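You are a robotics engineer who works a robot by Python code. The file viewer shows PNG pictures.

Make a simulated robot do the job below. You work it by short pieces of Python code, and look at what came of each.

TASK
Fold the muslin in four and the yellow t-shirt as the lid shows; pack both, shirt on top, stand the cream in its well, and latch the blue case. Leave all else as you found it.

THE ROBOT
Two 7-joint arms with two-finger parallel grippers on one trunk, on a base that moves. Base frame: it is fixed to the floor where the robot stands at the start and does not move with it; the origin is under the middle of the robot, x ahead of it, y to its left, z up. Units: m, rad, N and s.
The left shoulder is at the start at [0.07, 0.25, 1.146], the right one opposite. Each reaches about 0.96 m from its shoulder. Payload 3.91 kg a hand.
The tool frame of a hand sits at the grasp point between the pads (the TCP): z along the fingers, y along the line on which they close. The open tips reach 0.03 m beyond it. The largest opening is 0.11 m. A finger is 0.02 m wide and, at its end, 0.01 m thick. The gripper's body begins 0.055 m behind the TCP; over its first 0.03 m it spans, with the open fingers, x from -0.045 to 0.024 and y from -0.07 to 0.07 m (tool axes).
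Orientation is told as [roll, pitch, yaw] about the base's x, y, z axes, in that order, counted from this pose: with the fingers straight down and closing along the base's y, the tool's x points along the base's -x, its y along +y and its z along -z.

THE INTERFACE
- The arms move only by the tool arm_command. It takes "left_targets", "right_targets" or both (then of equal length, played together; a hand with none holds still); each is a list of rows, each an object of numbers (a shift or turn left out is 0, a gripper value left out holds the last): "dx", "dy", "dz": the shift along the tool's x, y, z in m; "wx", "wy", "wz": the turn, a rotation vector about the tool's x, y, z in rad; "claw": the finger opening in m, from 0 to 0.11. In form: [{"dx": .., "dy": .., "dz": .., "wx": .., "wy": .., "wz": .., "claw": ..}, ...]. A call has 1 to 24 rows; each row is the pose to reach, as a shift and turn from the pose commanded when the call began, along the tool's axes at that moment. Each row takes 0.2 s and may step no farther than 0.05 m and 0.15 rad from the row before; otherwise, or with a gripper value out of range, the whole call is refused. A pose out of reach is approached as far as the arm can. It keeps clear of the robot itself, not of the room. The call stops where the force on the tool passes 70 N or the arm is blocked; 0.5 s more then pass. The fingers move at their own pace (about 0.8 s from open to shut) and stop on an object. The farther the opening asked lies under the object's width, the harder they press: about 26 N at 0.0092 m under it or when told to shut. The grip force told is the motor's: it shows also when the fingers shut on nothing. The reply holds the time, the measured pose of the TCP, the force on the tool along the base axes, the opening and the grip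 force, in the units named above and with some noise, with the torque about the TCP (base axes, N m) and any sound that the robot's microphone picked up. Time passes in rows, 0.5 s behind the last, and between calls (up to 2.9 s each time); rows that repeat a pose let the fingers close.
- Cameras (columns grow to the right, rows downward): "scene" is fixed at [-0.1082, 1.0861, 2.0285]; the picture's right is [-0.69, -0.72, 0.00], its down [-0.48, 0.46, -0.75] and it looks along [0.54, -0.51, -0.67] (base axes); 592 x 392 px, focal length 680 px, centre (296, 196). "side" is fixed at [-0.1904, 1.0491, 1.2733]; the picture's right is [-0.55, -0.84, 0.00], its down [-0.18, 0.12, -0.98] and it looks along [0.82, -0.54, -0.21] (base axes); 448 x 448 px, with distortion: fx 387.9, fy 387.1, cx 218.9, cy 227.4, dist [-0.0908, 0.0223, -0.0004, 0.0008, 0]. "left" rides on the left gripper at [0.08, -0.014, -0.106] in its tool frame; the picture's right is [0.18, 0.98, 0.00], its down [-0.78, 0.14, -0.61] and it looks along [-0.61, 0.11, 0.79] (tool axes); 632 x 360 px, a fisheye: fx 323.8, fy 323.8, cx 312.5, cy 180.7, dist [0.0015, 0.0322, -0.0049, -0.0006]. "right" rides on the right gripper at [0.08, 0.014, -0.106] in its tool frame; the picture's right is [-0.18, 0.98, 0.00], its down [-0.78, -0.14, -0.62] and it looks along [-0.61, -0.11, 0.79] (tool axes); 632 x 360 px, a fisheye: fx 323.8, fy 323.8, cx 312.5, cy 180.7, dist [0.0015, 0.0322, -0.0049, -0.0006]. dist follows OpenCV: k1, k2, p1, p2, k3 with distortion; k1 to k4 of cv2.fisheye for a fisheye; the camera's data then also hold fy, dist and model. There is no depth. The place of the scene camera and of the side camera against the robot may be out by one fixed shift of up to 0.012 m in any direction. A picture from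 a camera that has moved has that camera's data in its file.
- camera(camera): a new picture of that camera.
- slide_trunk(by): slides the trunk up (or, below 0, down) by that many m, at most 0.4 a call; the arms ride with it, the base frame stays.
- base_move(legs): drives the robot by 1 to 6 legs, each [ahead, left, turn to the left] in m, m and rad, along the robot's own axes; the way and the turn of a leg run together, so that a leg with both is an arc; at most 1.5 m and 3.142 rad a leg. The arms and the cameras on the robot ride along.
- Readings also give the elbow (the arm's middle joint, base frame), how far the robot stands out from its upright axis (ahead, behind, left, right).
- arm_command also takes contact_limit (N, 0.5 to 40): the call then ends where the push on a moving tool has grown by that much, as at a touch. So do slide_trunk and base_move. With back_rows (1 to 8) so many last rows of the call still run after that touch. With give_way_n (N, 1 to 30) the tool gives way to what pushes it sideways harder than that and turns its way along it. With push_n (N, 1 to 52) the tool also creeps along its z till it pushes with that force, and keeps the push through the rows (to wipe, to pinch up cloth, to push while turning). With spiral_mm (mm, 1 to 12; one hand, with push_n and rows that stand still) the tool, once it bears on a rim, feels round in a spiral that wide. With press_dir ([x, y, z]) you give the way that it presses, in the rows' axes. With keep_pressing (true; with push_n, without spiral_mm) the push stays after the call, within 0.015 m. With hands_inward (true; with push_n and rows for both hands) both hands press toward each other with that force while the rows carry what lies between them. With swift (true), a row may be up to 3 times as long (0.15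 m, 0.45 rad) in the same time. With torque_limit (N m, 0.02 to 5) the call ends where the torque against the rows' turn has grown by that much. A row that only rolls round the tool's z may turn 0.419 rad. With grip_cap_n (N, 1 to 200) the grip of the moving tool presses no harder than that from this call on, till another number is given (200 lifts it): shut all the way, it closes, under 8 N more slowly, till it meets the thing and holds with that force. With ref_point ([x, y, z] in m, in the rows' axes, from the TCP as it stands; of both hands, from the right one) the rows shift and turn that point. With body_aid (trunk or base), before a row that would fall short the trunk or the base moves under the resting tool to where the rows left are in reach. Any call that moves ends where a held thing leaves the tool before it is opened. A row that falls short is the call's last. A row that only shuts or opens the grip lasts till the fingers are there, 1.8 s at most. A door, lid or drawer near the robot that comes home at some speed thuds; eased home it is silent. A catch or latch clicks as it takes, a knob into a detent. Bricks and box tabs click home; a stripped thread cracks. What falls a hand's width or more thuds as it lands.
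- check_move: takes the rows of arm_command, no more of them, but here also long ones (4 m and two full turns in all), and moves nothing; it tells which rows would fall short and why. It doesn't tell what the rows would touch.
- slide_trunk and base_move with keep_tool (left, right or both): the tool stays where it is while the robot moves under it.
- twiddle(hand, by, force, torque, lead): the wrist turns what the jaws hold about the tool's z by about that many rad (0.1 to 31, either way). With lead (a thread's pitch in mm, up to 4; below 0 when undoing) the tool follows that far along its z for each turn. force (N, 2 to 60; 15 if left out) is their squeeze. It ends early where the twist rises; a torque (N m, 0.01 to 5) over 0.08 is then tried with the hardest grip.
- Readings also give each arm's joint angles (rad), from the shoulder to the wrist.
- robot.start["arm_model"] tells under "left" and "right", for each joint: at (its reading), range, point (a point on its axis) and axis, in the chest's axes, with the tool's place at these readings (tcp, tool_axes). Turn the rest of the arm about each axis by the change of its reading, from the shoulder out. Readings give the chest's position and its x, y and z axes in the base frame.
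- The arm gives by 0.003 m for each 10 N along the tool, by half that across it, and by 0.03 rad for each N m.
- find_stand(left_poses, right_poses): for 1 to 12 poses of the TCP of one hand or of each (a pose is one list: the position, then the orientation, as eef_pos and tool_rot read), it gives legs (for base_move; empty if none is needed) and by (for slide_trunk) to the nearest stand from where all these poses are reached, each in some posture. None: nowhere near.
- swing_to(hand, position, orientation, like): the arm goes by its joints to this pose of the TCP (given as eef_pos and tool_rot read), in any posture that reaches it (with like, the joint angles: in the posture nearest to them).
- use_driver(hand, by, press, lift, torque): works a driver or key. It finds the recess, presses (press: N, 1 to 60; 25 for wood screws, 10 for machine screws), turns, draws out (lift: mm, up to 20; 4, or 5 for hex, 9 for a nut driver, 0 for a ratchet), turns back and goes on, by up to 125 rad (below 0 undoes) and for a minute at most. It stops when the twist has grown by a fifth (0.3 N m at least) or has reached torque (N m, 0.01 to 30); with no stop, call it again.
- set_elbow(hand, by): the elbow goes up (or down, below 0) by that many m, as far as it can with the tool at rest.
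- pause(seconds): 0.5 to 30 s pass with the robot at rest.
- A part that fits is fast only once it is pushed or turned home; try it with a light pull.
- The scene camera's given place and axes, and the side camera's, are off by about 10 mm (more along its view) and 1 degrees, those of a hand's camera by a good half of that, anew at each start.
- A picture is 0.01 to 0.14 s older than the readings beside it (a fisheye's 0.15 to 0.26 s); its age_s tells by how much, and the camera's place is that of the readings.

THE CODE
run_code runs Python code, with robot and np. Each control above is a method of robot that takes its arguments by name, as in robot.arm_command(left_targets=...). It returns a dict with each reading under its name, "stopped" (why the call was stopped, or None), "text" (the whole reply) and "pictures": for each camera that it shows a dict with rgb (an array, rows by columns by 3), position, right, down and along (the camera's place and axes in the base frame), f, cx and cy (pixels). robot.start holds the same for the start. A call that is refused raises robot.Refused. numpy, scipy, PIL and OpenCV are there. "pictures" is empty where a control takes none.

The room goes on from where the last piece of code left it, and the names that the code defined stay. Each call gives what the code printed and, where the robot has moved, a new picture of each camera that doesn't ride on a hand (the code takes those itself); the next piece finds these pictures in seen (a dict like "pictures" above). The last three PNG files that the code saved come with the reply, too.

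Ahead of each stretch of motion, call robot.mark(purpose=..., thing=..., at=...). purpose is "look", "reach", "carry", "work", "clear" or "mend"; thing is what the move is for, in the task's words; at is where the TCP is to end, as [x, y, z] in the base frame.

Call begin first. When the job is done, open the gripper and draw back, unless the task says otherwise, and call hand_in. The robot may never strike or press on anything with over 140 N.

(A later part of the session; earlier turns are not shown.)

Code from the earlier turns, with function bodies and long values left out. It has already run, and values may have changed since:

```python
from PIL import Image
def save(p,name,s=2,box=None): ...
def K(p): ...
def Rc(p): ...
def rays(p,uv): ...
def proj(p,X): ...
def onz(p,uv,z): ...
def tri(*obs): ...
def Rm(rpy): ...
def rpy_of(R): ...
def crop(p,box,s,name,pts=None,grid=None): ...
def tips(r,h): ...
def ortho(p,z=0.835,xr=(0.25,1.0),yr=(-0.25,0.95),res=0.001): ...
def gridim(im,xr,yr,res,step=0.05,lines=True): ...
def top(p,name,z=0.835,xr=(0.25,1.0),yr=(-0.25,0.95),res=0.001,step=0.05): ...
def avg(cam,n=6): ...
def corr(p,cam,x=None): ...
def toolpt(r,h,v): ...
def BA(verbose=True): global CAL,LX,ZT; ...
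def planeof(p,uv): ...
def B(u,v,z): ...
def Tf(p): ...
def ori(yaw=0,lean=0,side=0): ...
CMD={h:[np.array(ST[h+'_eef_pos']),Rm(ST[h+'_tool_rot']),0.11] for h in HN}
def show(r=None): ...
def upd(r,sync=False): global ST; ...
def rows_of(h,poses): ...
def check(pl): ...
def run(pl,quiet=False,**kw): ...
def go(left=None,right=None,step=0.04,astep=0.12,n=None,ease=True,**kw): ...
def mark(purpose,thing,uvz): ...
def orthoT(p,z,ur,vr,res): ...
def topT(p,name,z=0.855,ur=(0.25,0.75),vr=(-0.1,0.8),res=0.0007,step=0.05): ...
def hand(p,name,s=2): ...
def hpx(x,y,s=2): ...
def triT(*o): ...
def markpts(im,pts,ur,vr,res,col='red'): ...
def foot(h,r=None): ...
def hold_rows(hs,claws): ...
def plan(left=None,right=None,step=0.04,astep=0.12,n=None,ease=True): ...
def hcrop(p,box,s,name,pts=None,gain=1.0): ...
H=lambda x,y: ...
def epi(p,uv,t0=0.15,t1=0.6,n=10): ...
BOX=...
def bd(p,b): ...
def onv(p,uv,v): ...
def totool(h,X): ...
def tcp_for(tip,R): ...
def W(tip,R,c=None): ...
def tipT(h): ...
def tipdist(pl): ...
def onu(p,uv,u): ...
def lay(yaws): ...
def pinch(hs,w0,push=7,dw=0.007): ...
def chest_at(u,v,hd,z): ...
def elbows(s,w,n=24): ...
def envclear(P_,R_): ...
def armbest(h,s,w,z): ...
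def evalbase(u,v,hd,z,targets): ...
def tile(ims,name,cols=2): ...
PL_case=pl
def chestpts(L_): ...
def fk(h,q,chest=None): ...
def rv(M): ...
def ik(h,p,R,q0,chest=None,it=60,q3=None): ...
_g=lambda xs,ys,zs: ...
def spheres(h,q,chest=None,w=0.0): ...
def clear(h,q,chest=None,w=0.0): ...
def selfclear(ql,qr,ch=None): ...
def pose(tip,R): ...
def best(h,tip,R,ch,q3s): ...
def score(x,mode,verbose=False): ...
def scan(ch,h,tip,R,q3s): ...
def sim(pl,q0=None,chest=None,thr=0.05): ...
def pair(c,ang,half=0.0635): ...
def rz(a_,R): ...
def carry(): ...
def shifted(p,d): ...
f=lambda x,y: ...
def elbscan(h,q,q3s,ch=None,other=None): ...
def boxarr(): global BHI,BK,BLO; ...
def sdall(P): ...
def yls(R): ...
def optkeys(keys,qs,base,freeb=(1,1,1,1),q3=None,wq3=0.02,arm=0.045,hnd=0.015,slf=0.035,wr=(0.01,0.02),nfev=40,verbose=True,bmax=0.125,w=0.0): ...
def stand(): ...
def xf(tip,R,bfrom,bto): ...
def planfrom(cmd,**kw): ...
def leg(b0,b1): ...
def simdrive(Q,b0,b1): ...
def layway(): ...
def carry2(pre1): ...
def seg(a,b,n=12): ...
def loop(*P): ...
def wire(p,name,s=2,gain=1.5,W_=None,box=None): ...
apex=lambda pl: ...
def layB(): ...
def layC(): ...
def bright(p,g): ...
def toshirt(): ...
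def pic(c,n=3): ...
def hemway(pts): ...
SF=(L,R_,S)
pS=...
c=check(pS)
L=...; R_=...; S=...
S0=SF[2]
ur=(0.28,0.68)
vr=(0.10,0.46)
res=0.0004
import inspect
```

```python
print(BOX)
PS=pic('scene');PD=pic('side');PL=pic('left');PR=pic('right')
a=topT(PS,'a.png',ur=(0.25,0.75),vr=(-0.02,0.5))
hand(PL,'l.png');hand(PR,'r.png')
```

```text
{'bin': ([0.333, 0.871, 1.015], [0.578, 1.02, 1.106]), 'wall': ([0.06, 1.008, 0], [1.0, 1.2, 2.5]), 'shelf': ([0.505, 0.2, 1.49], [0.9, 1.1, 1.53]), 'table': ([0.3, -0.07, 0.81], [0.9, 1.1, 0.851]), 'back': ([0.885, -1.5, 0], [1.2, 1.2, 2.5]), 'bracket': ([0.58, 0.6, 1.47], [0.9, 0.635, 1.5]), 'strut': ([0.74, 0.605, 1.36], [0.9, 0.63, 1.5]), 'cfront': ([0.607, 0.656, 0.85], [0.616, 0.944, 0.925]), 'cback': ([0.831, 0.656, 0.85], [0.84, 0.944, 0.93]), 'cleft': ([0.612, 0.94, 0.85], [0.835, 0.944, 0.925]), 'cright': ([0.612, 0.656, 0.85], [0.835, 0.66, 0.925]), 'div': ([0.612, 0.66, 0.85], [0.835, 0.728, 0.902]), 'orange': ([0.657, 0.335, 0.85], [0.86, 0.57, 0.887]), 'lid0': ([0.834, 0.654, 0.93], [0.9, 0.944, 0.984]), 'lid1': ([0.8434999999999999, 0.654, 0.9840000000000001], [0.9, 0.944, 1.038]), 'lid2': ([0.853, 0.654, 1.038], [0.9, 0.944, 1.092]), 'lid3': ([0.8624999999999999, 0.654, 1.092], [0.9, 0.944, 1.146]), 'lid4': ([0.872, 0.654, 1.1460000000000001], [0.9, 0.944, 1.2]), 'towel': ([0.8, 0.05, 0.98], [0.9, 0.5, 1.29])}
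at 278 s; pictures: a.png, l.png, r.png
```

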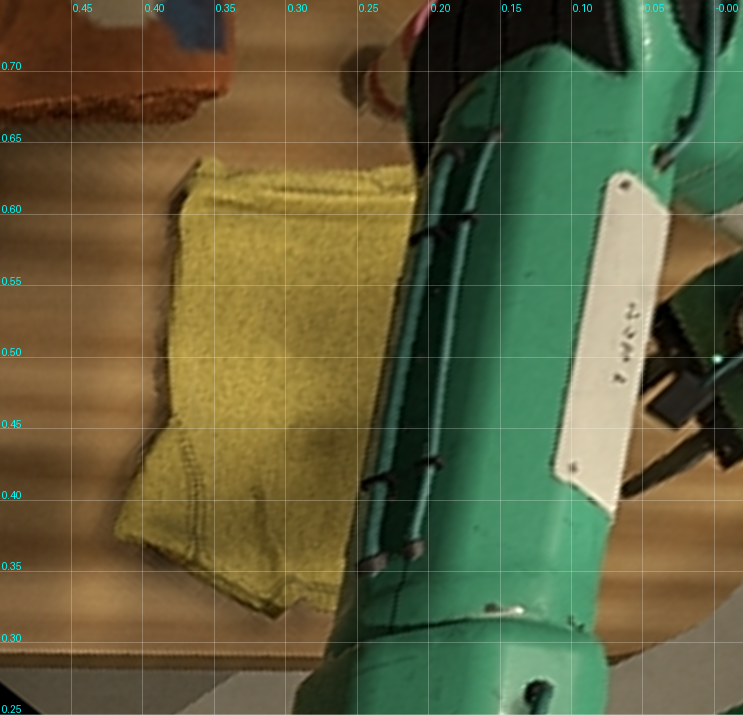

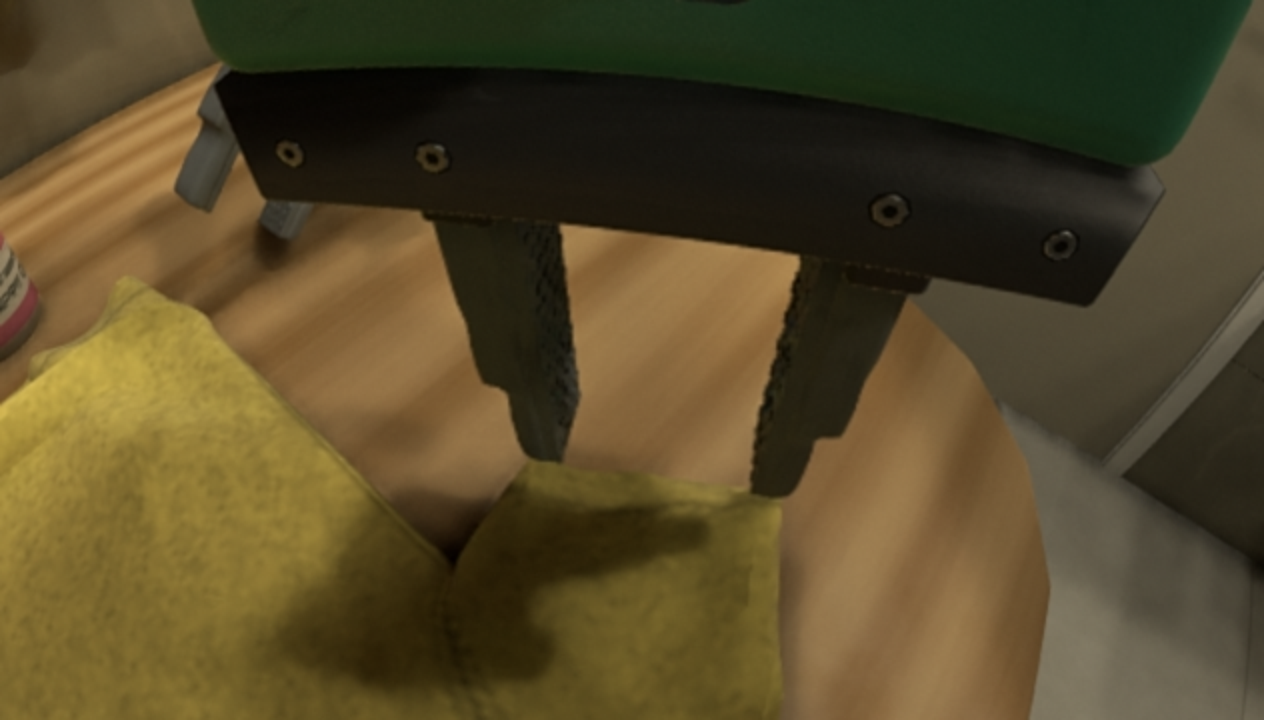

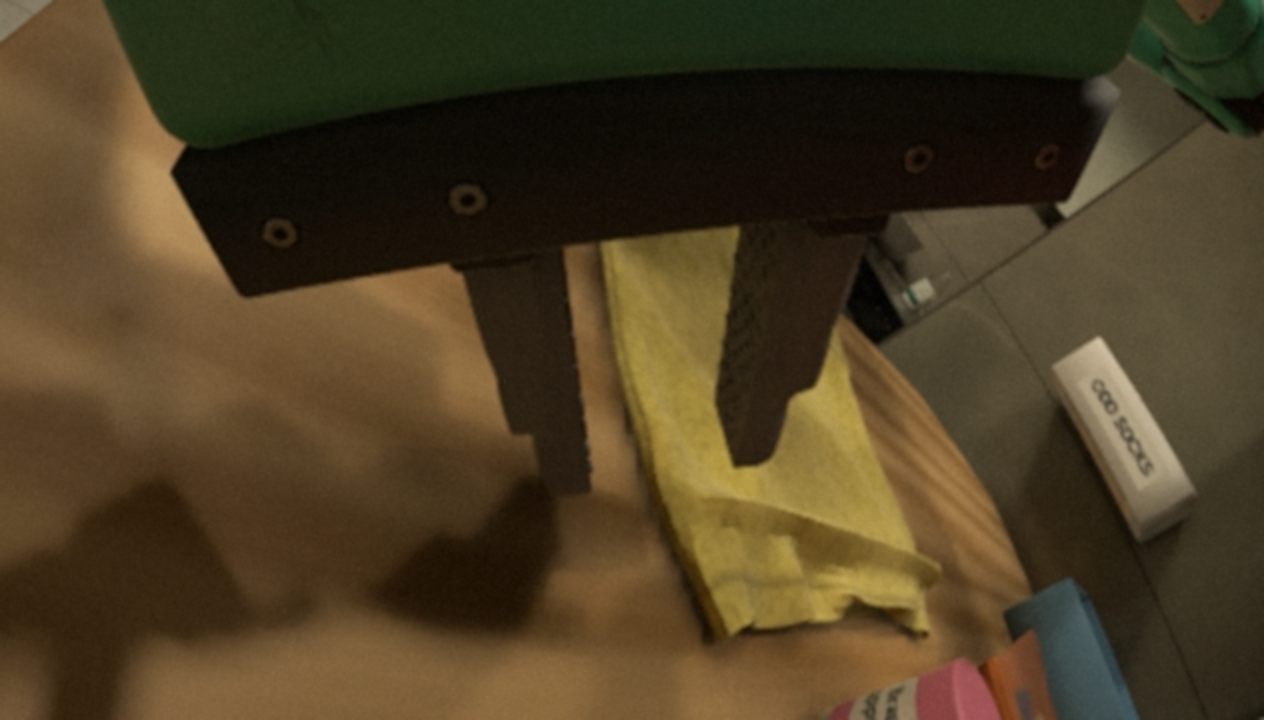

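```python
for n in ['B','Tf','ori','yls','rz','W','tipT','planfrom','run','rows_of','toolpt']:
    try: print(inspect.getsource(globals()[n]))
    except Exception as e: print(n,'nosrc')
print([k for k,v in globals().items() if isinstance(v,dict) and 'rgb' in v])
Image.fromarray(PS['rgb']).resize((1184,784),Image.BICUBIC).save('s.png')
Image.fromarray(PD['rgb']).resize((896,896),Image.BICUBIC).save('d.png')
hand(bright(PL_case,1.5),'c.png')
```

```text
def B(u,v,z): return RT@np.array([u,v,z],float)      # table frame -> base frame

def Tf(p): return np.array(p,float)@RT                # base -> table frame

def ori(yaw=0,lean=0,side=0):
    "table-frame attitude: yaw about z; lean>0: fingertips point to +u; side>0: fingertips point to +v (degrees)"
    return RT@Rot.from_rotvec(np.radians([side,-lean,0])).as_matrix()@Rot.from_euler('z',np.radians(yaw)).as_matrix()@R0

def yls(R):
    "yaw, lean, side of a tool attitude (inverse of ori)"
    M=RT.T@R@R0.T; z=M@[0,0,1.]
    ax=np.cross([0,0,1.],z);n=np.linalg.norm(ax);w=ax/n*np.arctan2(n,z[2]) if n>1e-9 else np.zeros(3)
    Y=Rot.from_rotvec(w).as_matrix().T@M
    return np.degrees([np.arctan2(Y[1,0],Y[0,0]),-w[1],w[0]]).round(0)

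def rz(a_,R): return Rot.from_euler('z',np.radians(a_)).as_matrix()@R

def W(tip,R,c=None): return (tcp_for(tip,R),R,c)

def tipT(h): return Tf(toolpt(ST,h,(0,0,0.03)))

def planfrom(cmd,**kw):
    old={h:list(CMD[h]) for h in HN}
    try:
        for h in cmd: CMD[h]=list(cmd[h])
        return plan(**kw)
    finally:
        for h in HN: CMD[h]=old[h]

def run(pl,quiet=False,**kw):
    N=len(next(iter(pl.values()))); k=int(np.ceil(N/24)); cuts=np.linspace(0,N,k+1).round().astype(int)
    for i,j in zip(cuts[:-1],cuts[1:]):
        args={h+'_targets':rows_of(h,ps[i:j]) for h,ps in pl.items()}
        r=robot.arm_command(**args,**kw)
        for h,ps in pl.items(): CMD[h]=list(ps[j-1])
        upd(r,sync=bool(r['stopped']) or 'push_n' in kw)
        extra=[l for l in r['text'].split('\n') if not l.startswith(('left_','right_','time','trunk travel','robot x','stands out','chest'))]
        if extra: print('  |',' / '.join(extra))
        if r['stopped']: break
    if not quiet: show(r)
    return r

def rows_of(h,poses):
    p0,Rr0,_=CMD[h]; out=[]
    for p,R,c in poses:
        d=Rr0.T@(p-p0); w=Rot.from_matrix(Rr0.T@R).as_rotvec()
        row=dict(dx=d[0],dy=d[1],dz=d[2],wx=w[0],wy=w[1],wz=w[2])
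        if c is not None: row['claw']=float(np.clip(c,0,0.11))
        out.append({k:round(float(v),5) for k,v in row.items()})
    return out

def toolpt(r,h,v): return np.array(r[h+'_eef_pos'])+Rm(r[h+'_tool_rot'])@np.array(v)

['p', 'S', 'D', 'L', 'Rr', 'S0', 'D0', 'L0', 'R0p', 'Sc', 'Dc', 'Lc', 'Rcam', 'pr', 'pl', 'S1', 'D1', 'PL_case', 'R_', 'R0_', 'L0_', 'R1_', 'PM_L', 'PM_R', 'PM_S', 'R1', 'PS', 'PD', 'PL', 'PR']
at 278 s; pictures: s.png, d.png, c.png
```

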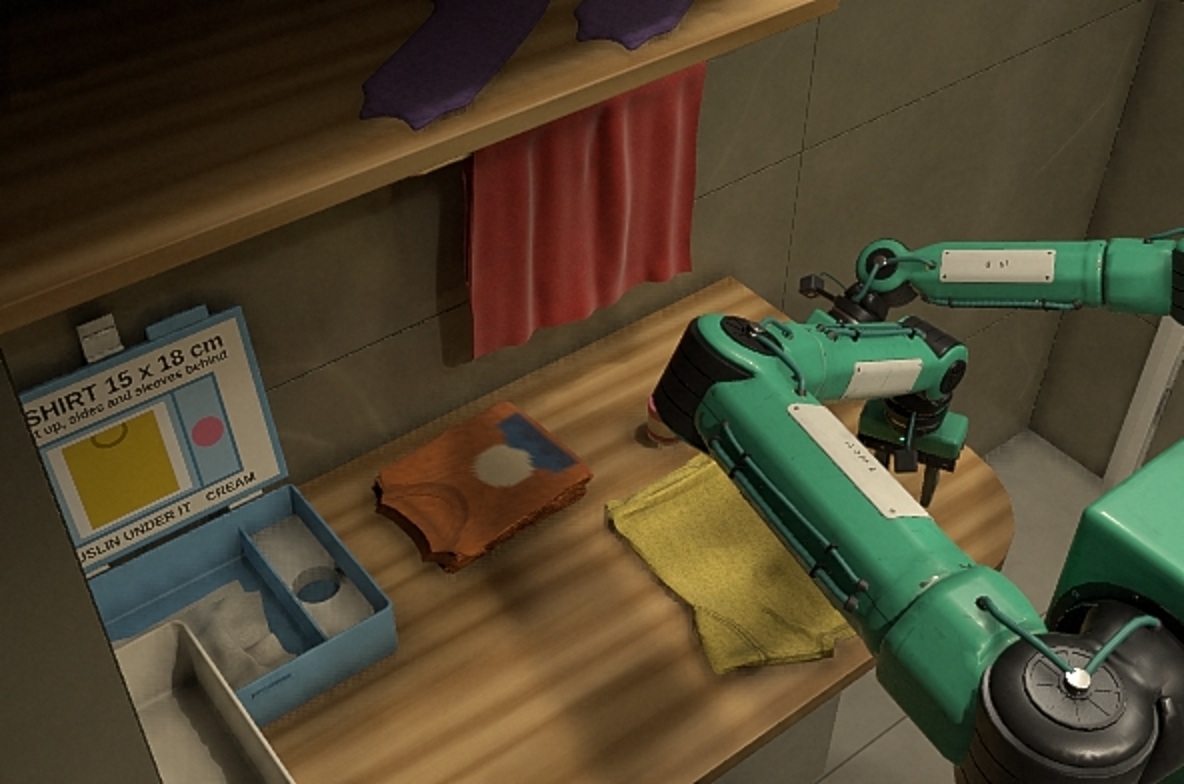

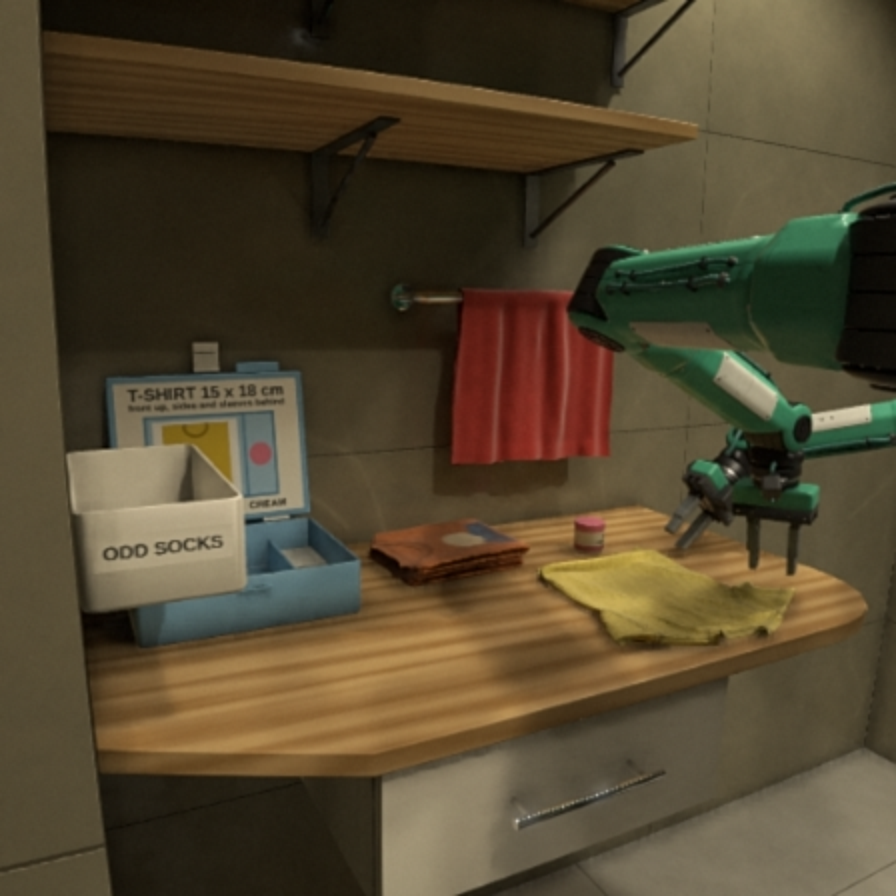

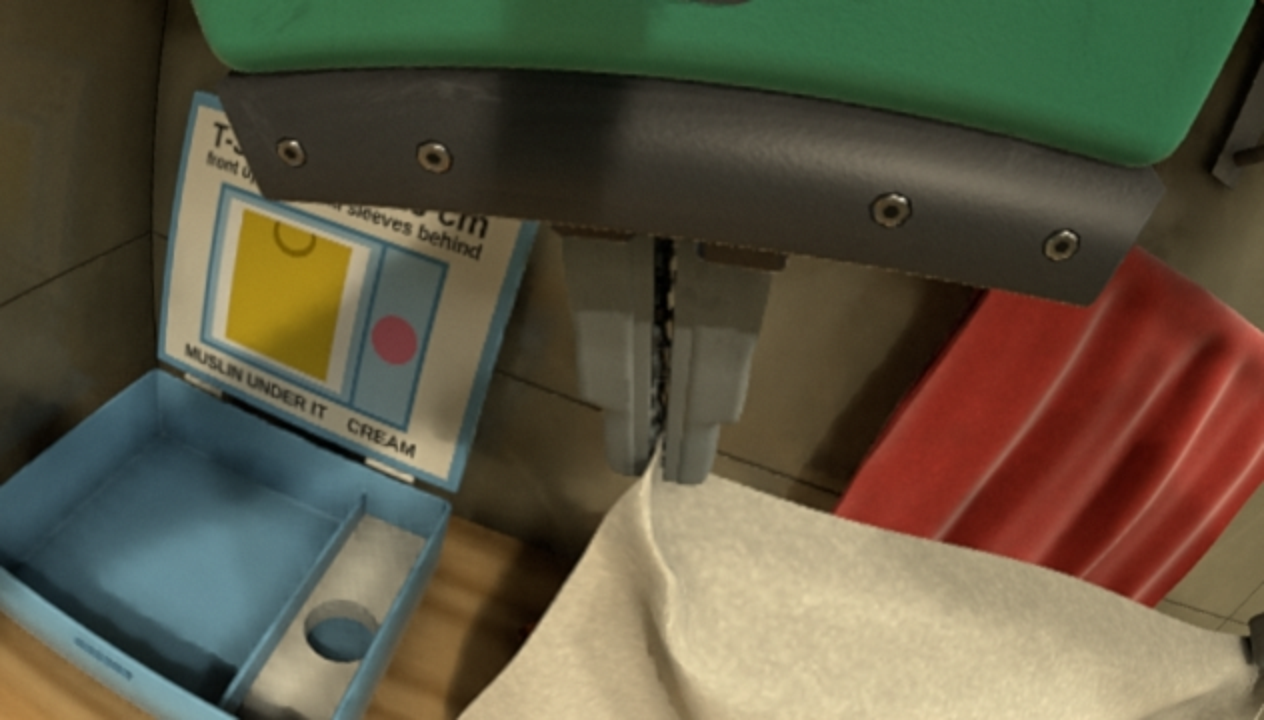

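```python
mark('reach','yellow t-shirt',(0.615,0.146,0.892))
pl=plan(left=[W((0.4170,0.0955,0.878),ori(-64,0,-5),0.044),W((0.4175,0.0965,0.870),ori(-64,0,-4),0.044),W((0.4175,0.0965,0.8665),ori(-64,0,-3),0.044)],
        right=[W((0.613,0.124,0.8735),ori(-180,0,48),0.03),W((0.615,0.145,0.8718),ori(-180,0,48),0.03),W((0.615,0.168,0.8718),ori(-180,0,48),0.03)],step=0.012)
Q=sim(pl);c=check(pl)
if 'every row' in c['text']:
    r=run(pl,contact_limit=8)
    PL=pic('left');PR=pic('right');PD=pic('side')
    hand(bright(PL,1.3),'l.png');hand(bright(PR,1.3),'r.png');crop(PD,(260,230,420,330),7,'d.png')
    print(np.round(foot('right'),3))
```

```text
left elbow [0.37 0.43 1.26] q [ 1.55 -0.17 -2.08  1.34  1.67 -1.02  0.36] err 0.0001 lim {} {}
right elbow [ 0.31 -0.17  1.13] q [ 1.12  0.52 -1.46  1.06 -0.99  0.97  0.16] err 0.0001 lim {} {}
  self (0.08, 'body', 'body')
check: every row is in reach
  | left joints allow a turn about the tool's z of: [3.316, -2.618] / right joints allow a turn about the tool's z of: [3.491, -3.142] / stopped in row 4 (right hand): the force on the tool changed by as much as was asked; the commanded pose now lies on the row's line, as far along as the tool got
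t 280.4 stopped stopped in row 4 (right hand): the force on the tool changed by as much as was asked; the commanded pose now lies on the row's line, as far along as the tool got
  left uvz [0.4167 0.0975 0.901 ] rpyT [ -2.2  -3.6 -64.3] w 0.0432 g 0.1 F [-0.2, 0.4, 0.5] elb [0.369 0.439 1.264] q [1.55, -0.16, -2.06, 1.37, 1.67, -1.02, 0.37]
  right uvz [0.6144 0.113  0.8896] rpyT [-48.1   0.  179.9] w 0.0314 g 0.1 F [-0.7, 0.5, 1.5] elb [ 0.293 -0.185  1.13 ] q [1.11, 0.58, -1.44, 1.08, -0.98, 0.99, 0.13]
[[0.604 0.125 0.858]
 [0.604 0.118 0.85 ]
 [0.624 0.125 0.858]
 [0.624 0.118 0.85 ]
 [0.604 0.146 0.881]
 [0.604 0.153 0.889]
 [0.624 0.146 0.881]
 [0.624 0.153 0.889]]
at 280 s; pictures: scene, side, l.png, r.png, d.png
```

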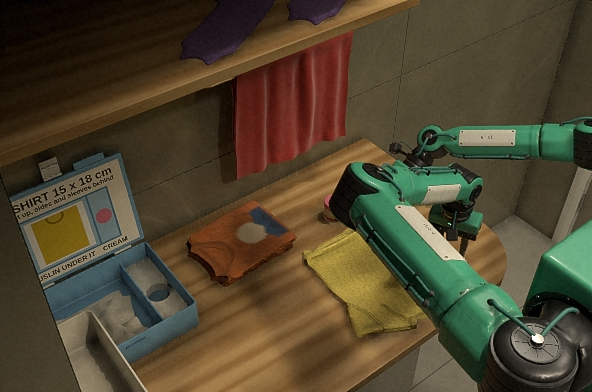

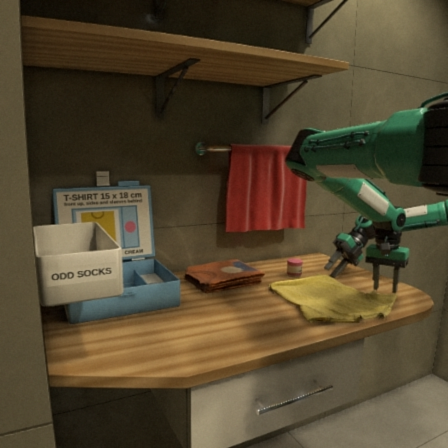

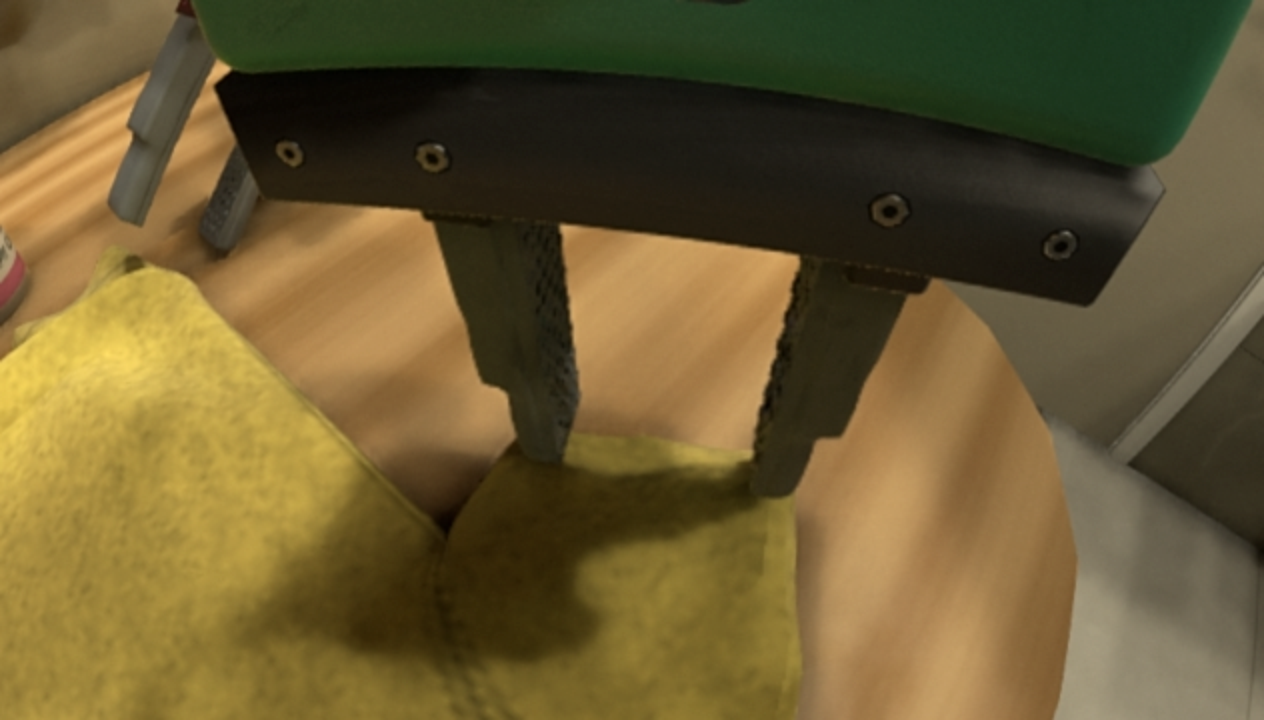

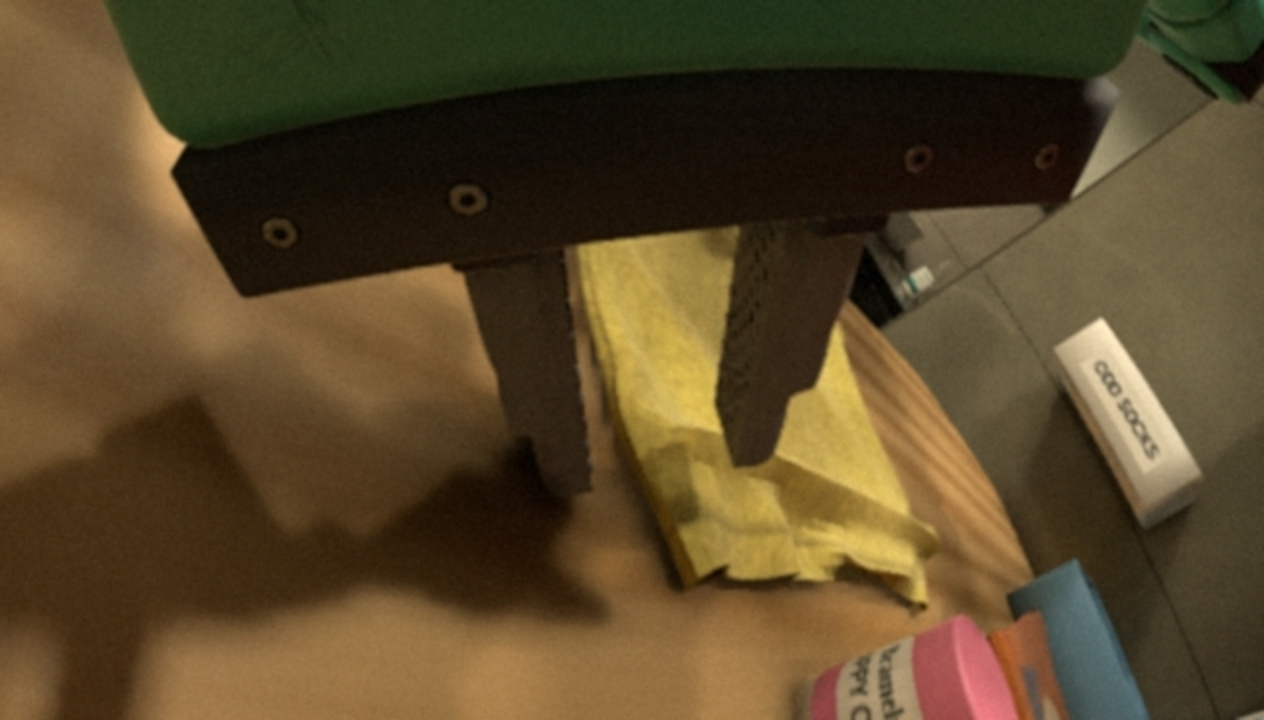

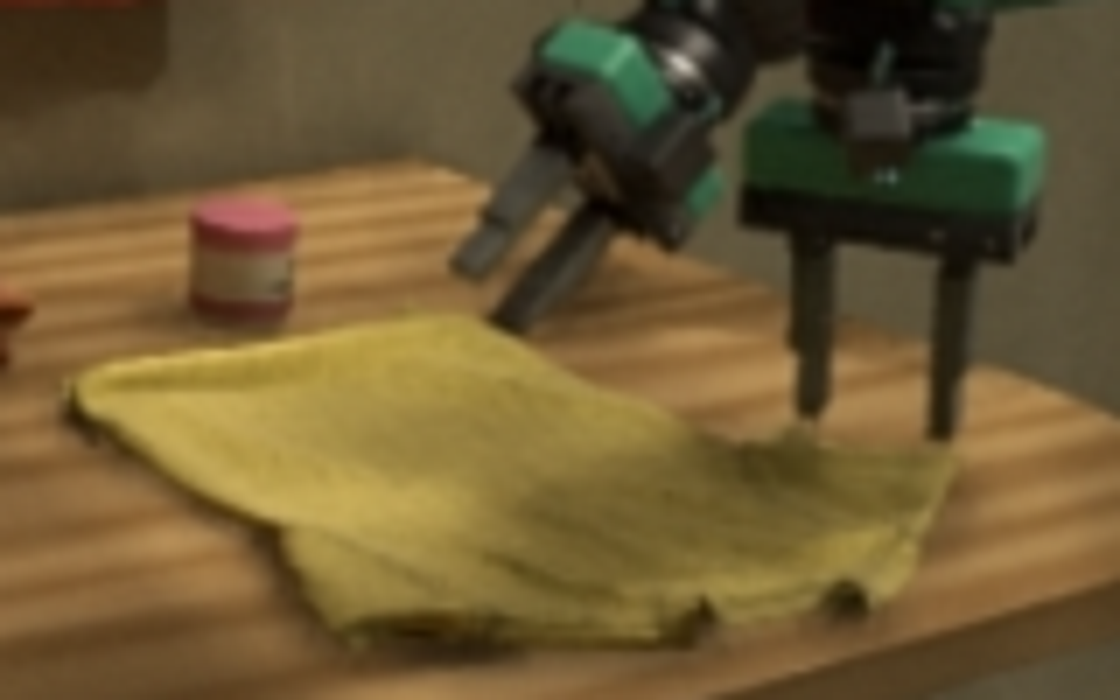

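```python
print(tipT('right'),tipT('left'))
pl=plan(left=[W((0.4175,0.0965,0.868),ori(-64,0,-3),0.044),W((0.4175,0.0965,0.8655),ori(-64,0,-3),0.044)],
        right=[W((0.615,0.145,0.8715),ori(-180,0,48),0.03),W((0.615,0.168,0.8715),ori(-180,0,48),0.03)],step=0.01)
r=run(pl,contact_limit=8)
PL=pic('left');PR=pic('right');PD=pic('side')
hand(bright(PL,1.3),'l.png');hand(bright(PR,1.3),'r.png');crop(PD,(260,230,420,330),7,'d.png')
print(np.round(foot('right'),3))
```

```text
[0.6144 0.1354 0.8696] [0.4165 0.0953 0.8711]
  | left joints allow a turn about the tool's z of: [3.316, -2.618] / right joints allow a turn about the tool's z of: [3.491, -3.142]
t 282.2 stopped None
  left uvz [0.4179 0.0976 0.8964] rpyT [ -1.1  -2.7 -64. ] w 0.0432 g 0.1 F [-0.3, 0.3, 0.5] elb [0.369 0.433 1.262] q [1.55, -0.17, -2.08, 1.35, 1.66, -1.03, 0.38]
  right uvz [0.6141 0.1454 0.8914] rpyT [-48.1   0.  179.9] w 0.0316 g 0.0 F [-1.0, 0.3, 0.2] elb [ 0.301 -0.171  1.129] q [1.12, 0.54, -1.45, 1.09, -1.0, 0.96, 0.18]
[[0.604 0.157 0.86 ]
 [0.604 0.15  0.852]
 [0.624 0.157 0.86 ]
 [0.624 0.15  0.852]
 [0.604 0.178 0.883]
 [0.604 0.185 0.891]
 [0.624 0.178 0.883]
 [0.624 0.185 0.891]]
at 282 s; pictures: scene, side, l.png, r.png, d.png
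```

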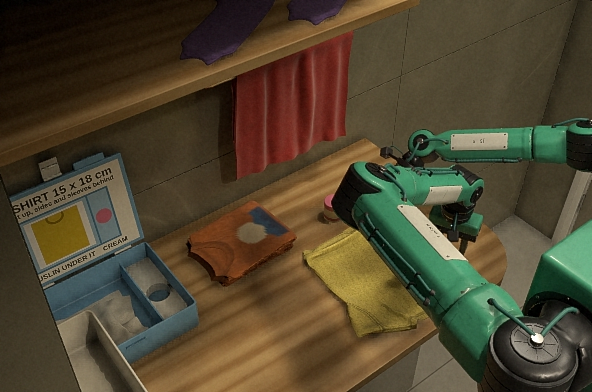

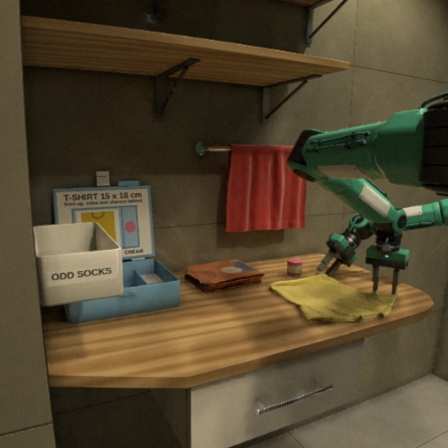

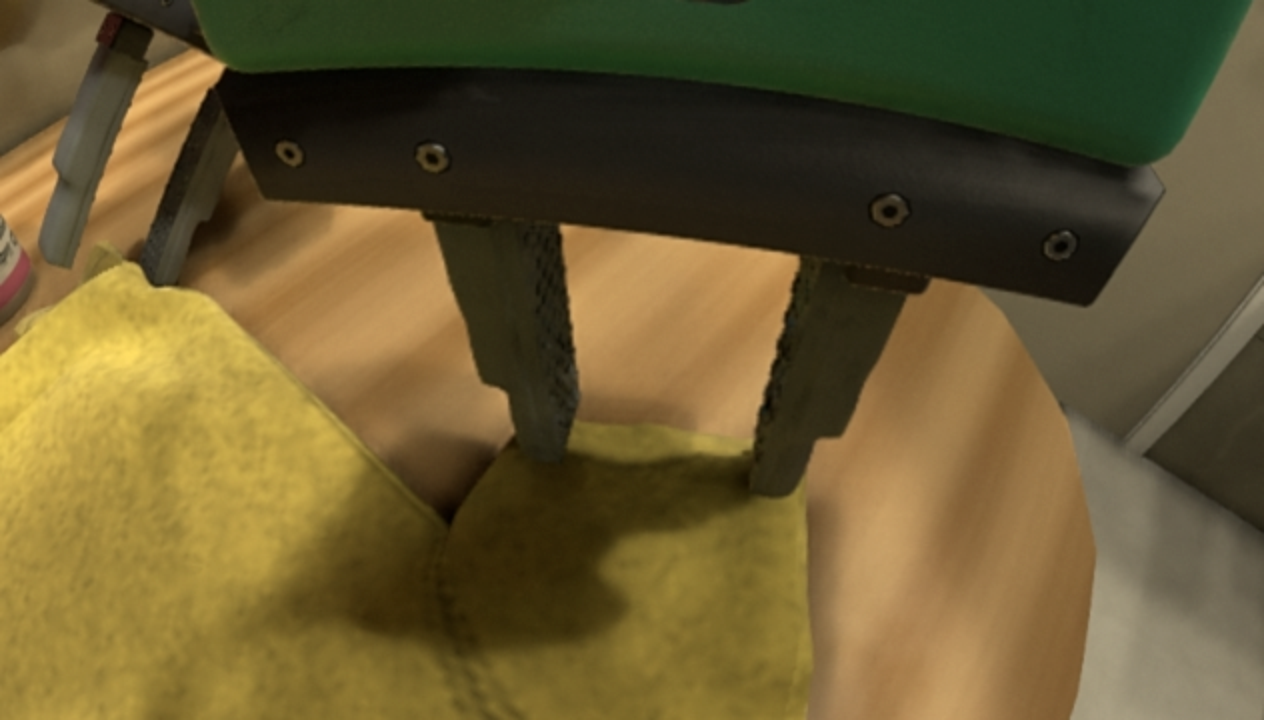

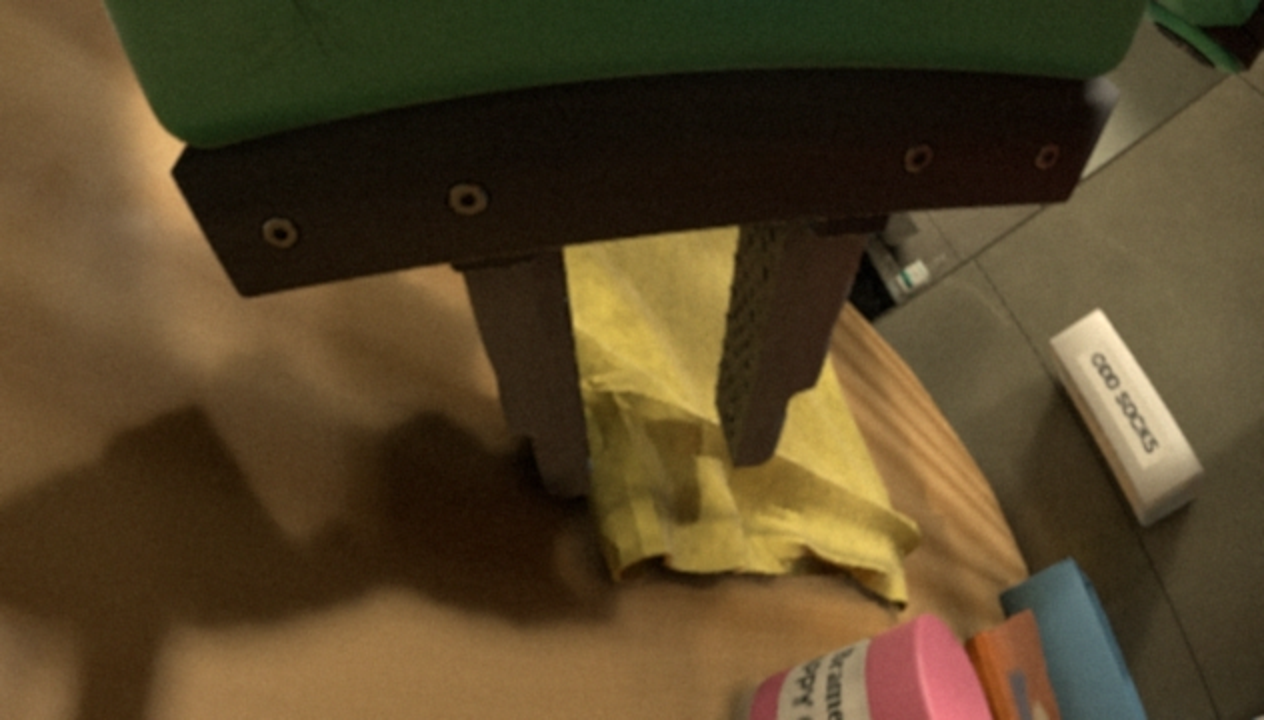

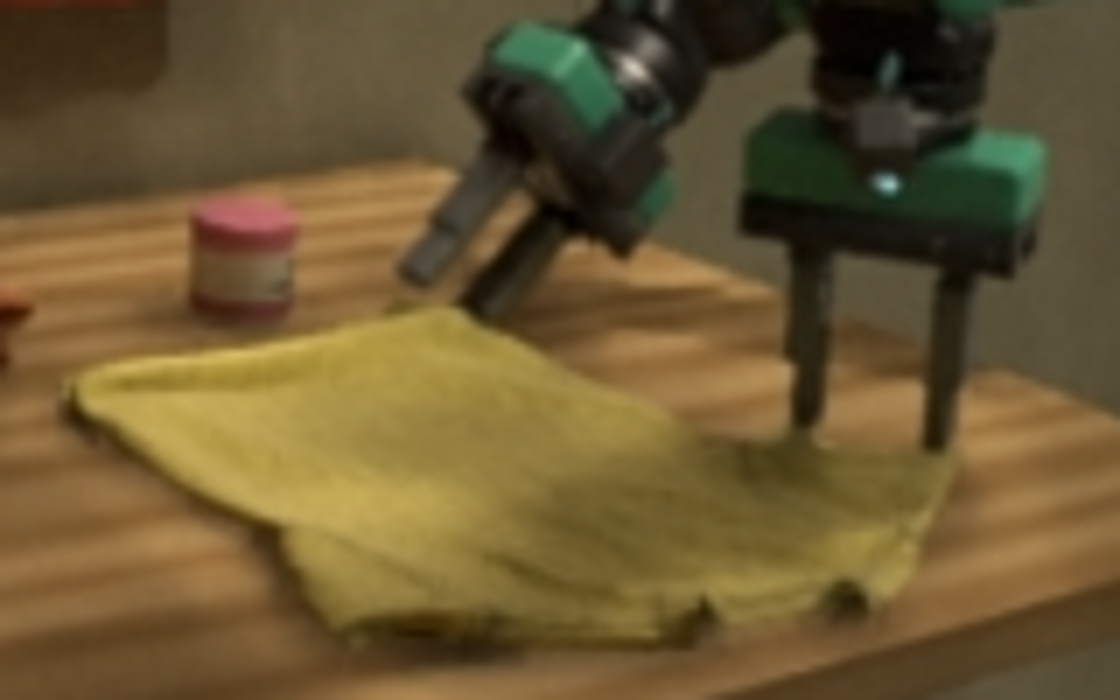

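```python
a=hcrop(PR,(250,150,420,320),5,None,gain=1.7,pts=[B(*p) for p in foot('right')])
b=hcrop(PL,(0,80,170,250),5,None,gain=1.2,pts=[B(*p) for p in foot('right')])
tile([a,b],'a.png')
```

```text
at 282 s; pictures: a.png
```

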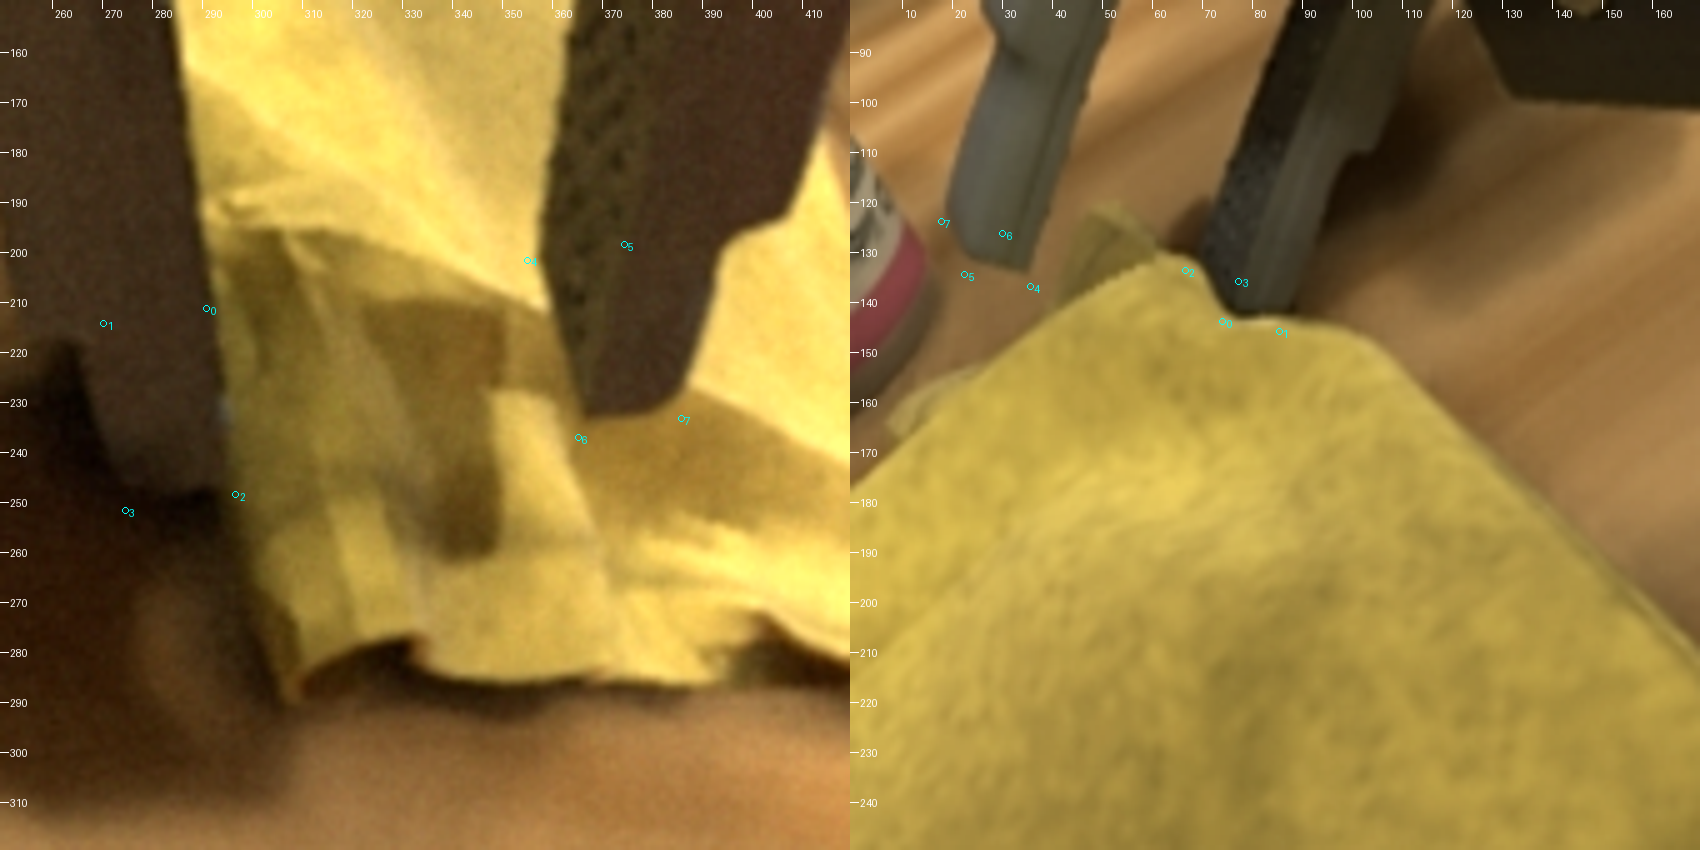

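```python
def edgetip(v,th,w,sg=1,z0=0.8513):
    t=np.radians(th);return (v+sg*w/2*np.cos(t), z0+(0.01+w/2)*np.sin(t))
wp=[W((0.615,*edgetip(0.158,th,w)),ori(-180,0,th),w) for th,w in((38,0.03),(28,0.03),(18,0.03),(11,0.03))]
pl=plan(right=wp,astep=0.09)
Q=sim(pl);c=check(pl)
if 'every row' in c['text']:
    r=run(pl)
    PL=pic('left');PR=pic('right');PD=pic('side')
    a=hcrop(PR,(250,150,420,320),5,None,gain=1.7,pts=[B(*p) for p in foot('right')])
    b=hcrop(PL,(0,80,170,250),5,None,gain=1.2,pts=[B(*p) for p in foot('right')])
    tile([a,b],'a.png');crop(PD,(260,230,420,330),7,'d.png')
    print(np.round(foot('right'),3))
```

```text
right elbow [ 0.36 -0.1   1.21] q [ 1.39  0.34 -1.85  1.11 -1.42  1.07  0.73] err 0.0 lim {} {}
  self (0.024, 'wrist', 'fore')
check: every row is in reach
  | right joints allow a turn about the tool's z of: [2.269, -3.665]
t 284.4 stopped None
  left uvz [0.4178 0.0975 0.8965] rpyT [ -1.   -2.7 -64. ] w 0.0432 g 0.1 F [-0.1, 0.3, 0.4] elb [0.368 0.433 1.262] q [1.55, -0.17, -2.08, 1.35, 1.66, -1.03, 0.38]
  right uvz [0.6145 0.1661 0.8858] rpyT [-11.2  -0.3 179.8] w 0.028 g 0.1 F [-0.4, -0.3, 1.5] elb [ 0.356 -0.104  1.208] q [1.39, 0.36, -1.83, 1.13, -1.43, 1.07, 0.74]
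[[0.604 0.158 0.854]
 [0.604 0.148 0.852]
 [0.624 0.158 0.854]
 [0.624 0.148 0.852]
 [0.604 0.186 0.859]
 [0.604 0.195 0.861]
 [0.624 0.186 0.859]
 [0.624 0.195 0.861]]
at 284 s; pictures: scene, side, a.png, d.png
```

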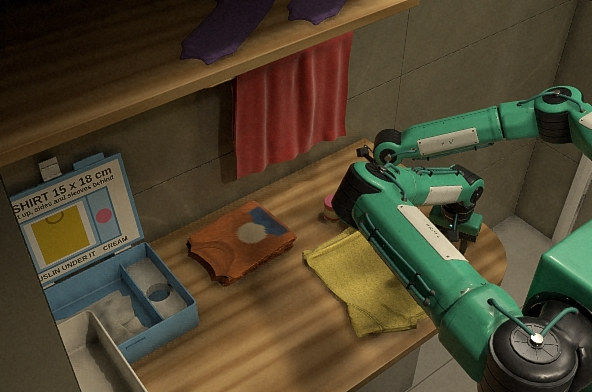

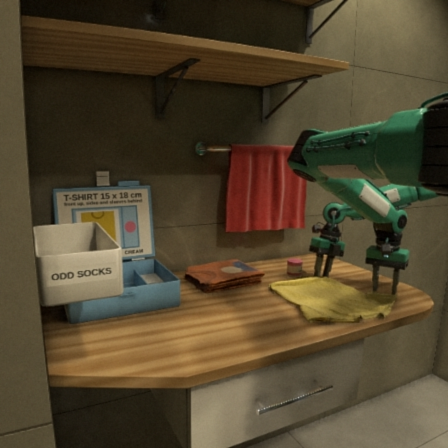

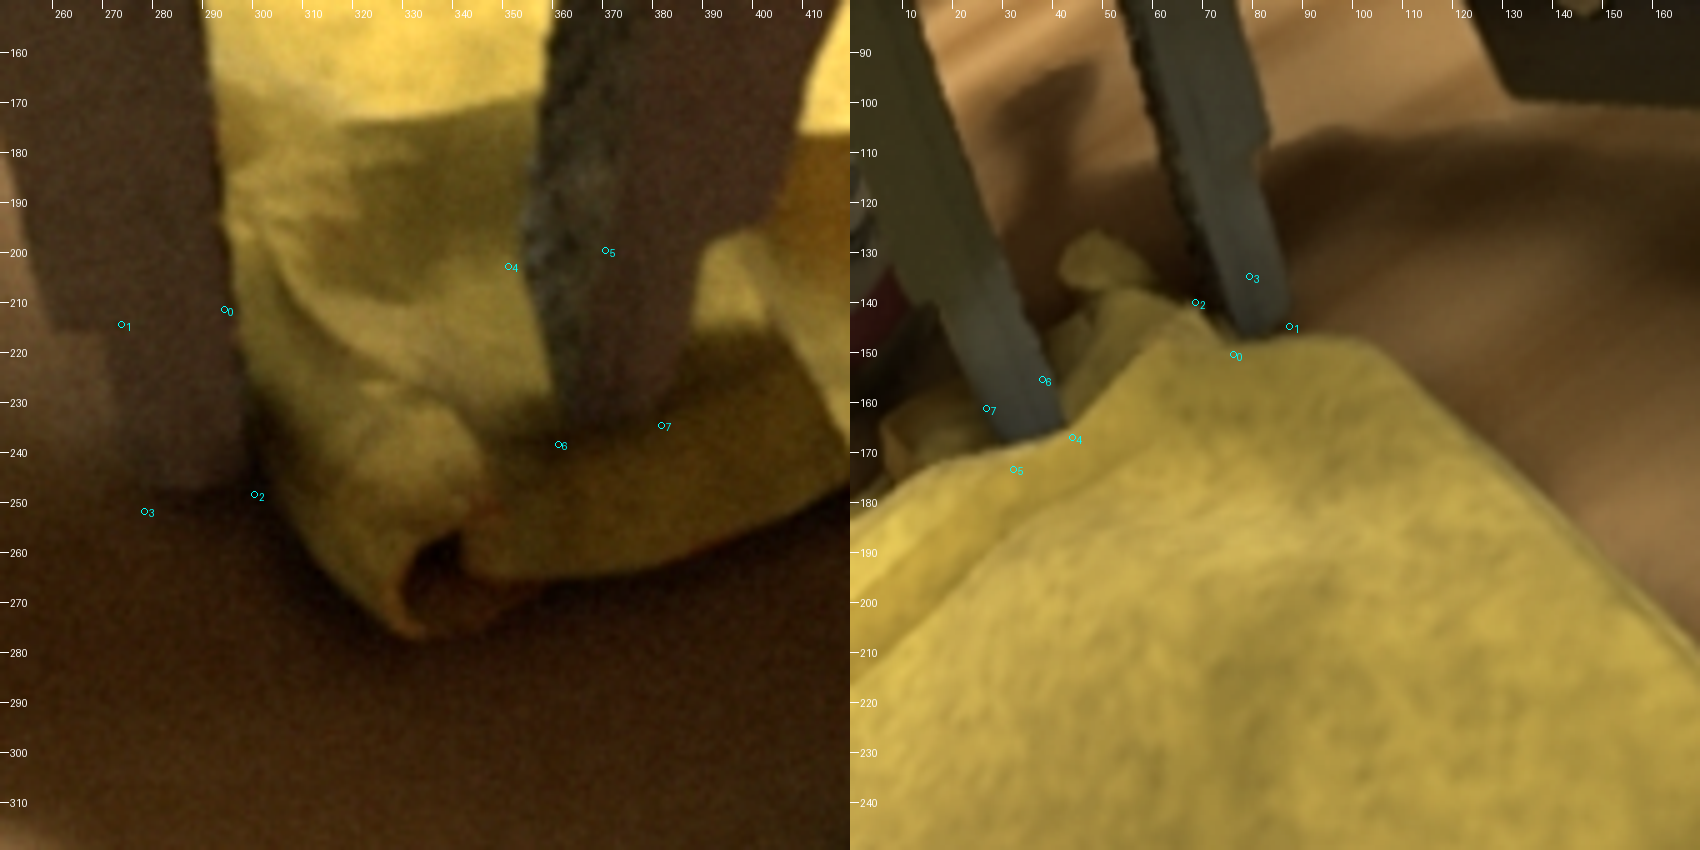

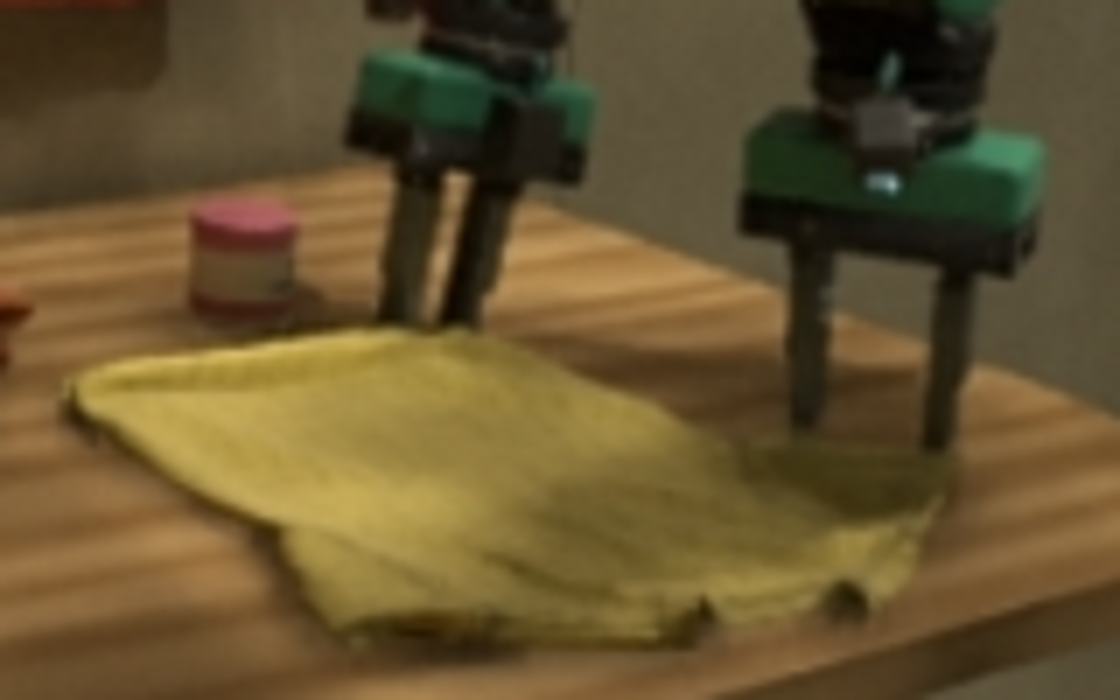

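```python
mark('reach','yellow t-shirt',(0.615,0.166,0.884))
cl=[0.044,0.037,0.030,0.023,0.016,0,0,0,0]; cr=[0.03,0.03,0.025,0.02,0.014,0,0,0,0]
pl={'left':[(CMD['left'][0],CMD['left'][1],c) for c in cl],'right':[(CMD['right'][0],CMD['right'][1],c) for c in cr]}
r=run(pl,push_n=6)
PL=pic('left');PR=pic('right');PD=pic('side')
hand(bright(PL,1.3),'l.png');hand(bright(PR,1.5),'r.png')
print(tipT('left'),tipT('right'))
```

```text
| left joints allow a turn about the tool's z of: [3.316, -2.618] / right joints allow a turn about the tool's z of: [2.269, -3.665]
t 294.2 stopped None
  left uvz [0.4178 0.0967 0.886 ] rpyT [ -0.9  -2.7 -63.9] w 0.0042 g 3.9 F [0.4, 0.3, 6.2] elb [0.367 0.431 1.253] q [1.52, -0.18, -2.08, 1.33, 1.64, -1.02, 0.38]
  right uvz [0.6144 0.1679 0.8835] rpyT [-11.3  -0.3 179.8] w 0.0024 g 26.4 F [-1.2, -0.8, 6.6] elb [ 0.357 -0.103  1.205] q [1.39, 0.35, -1.83, 1.12, -1.43, 1.07, 0.74]
[0.418  0.0952 0.856 ] [0.6143 0.1737 0.8541]
at 294 s; pictures: scene, side, l.png, r.png
```

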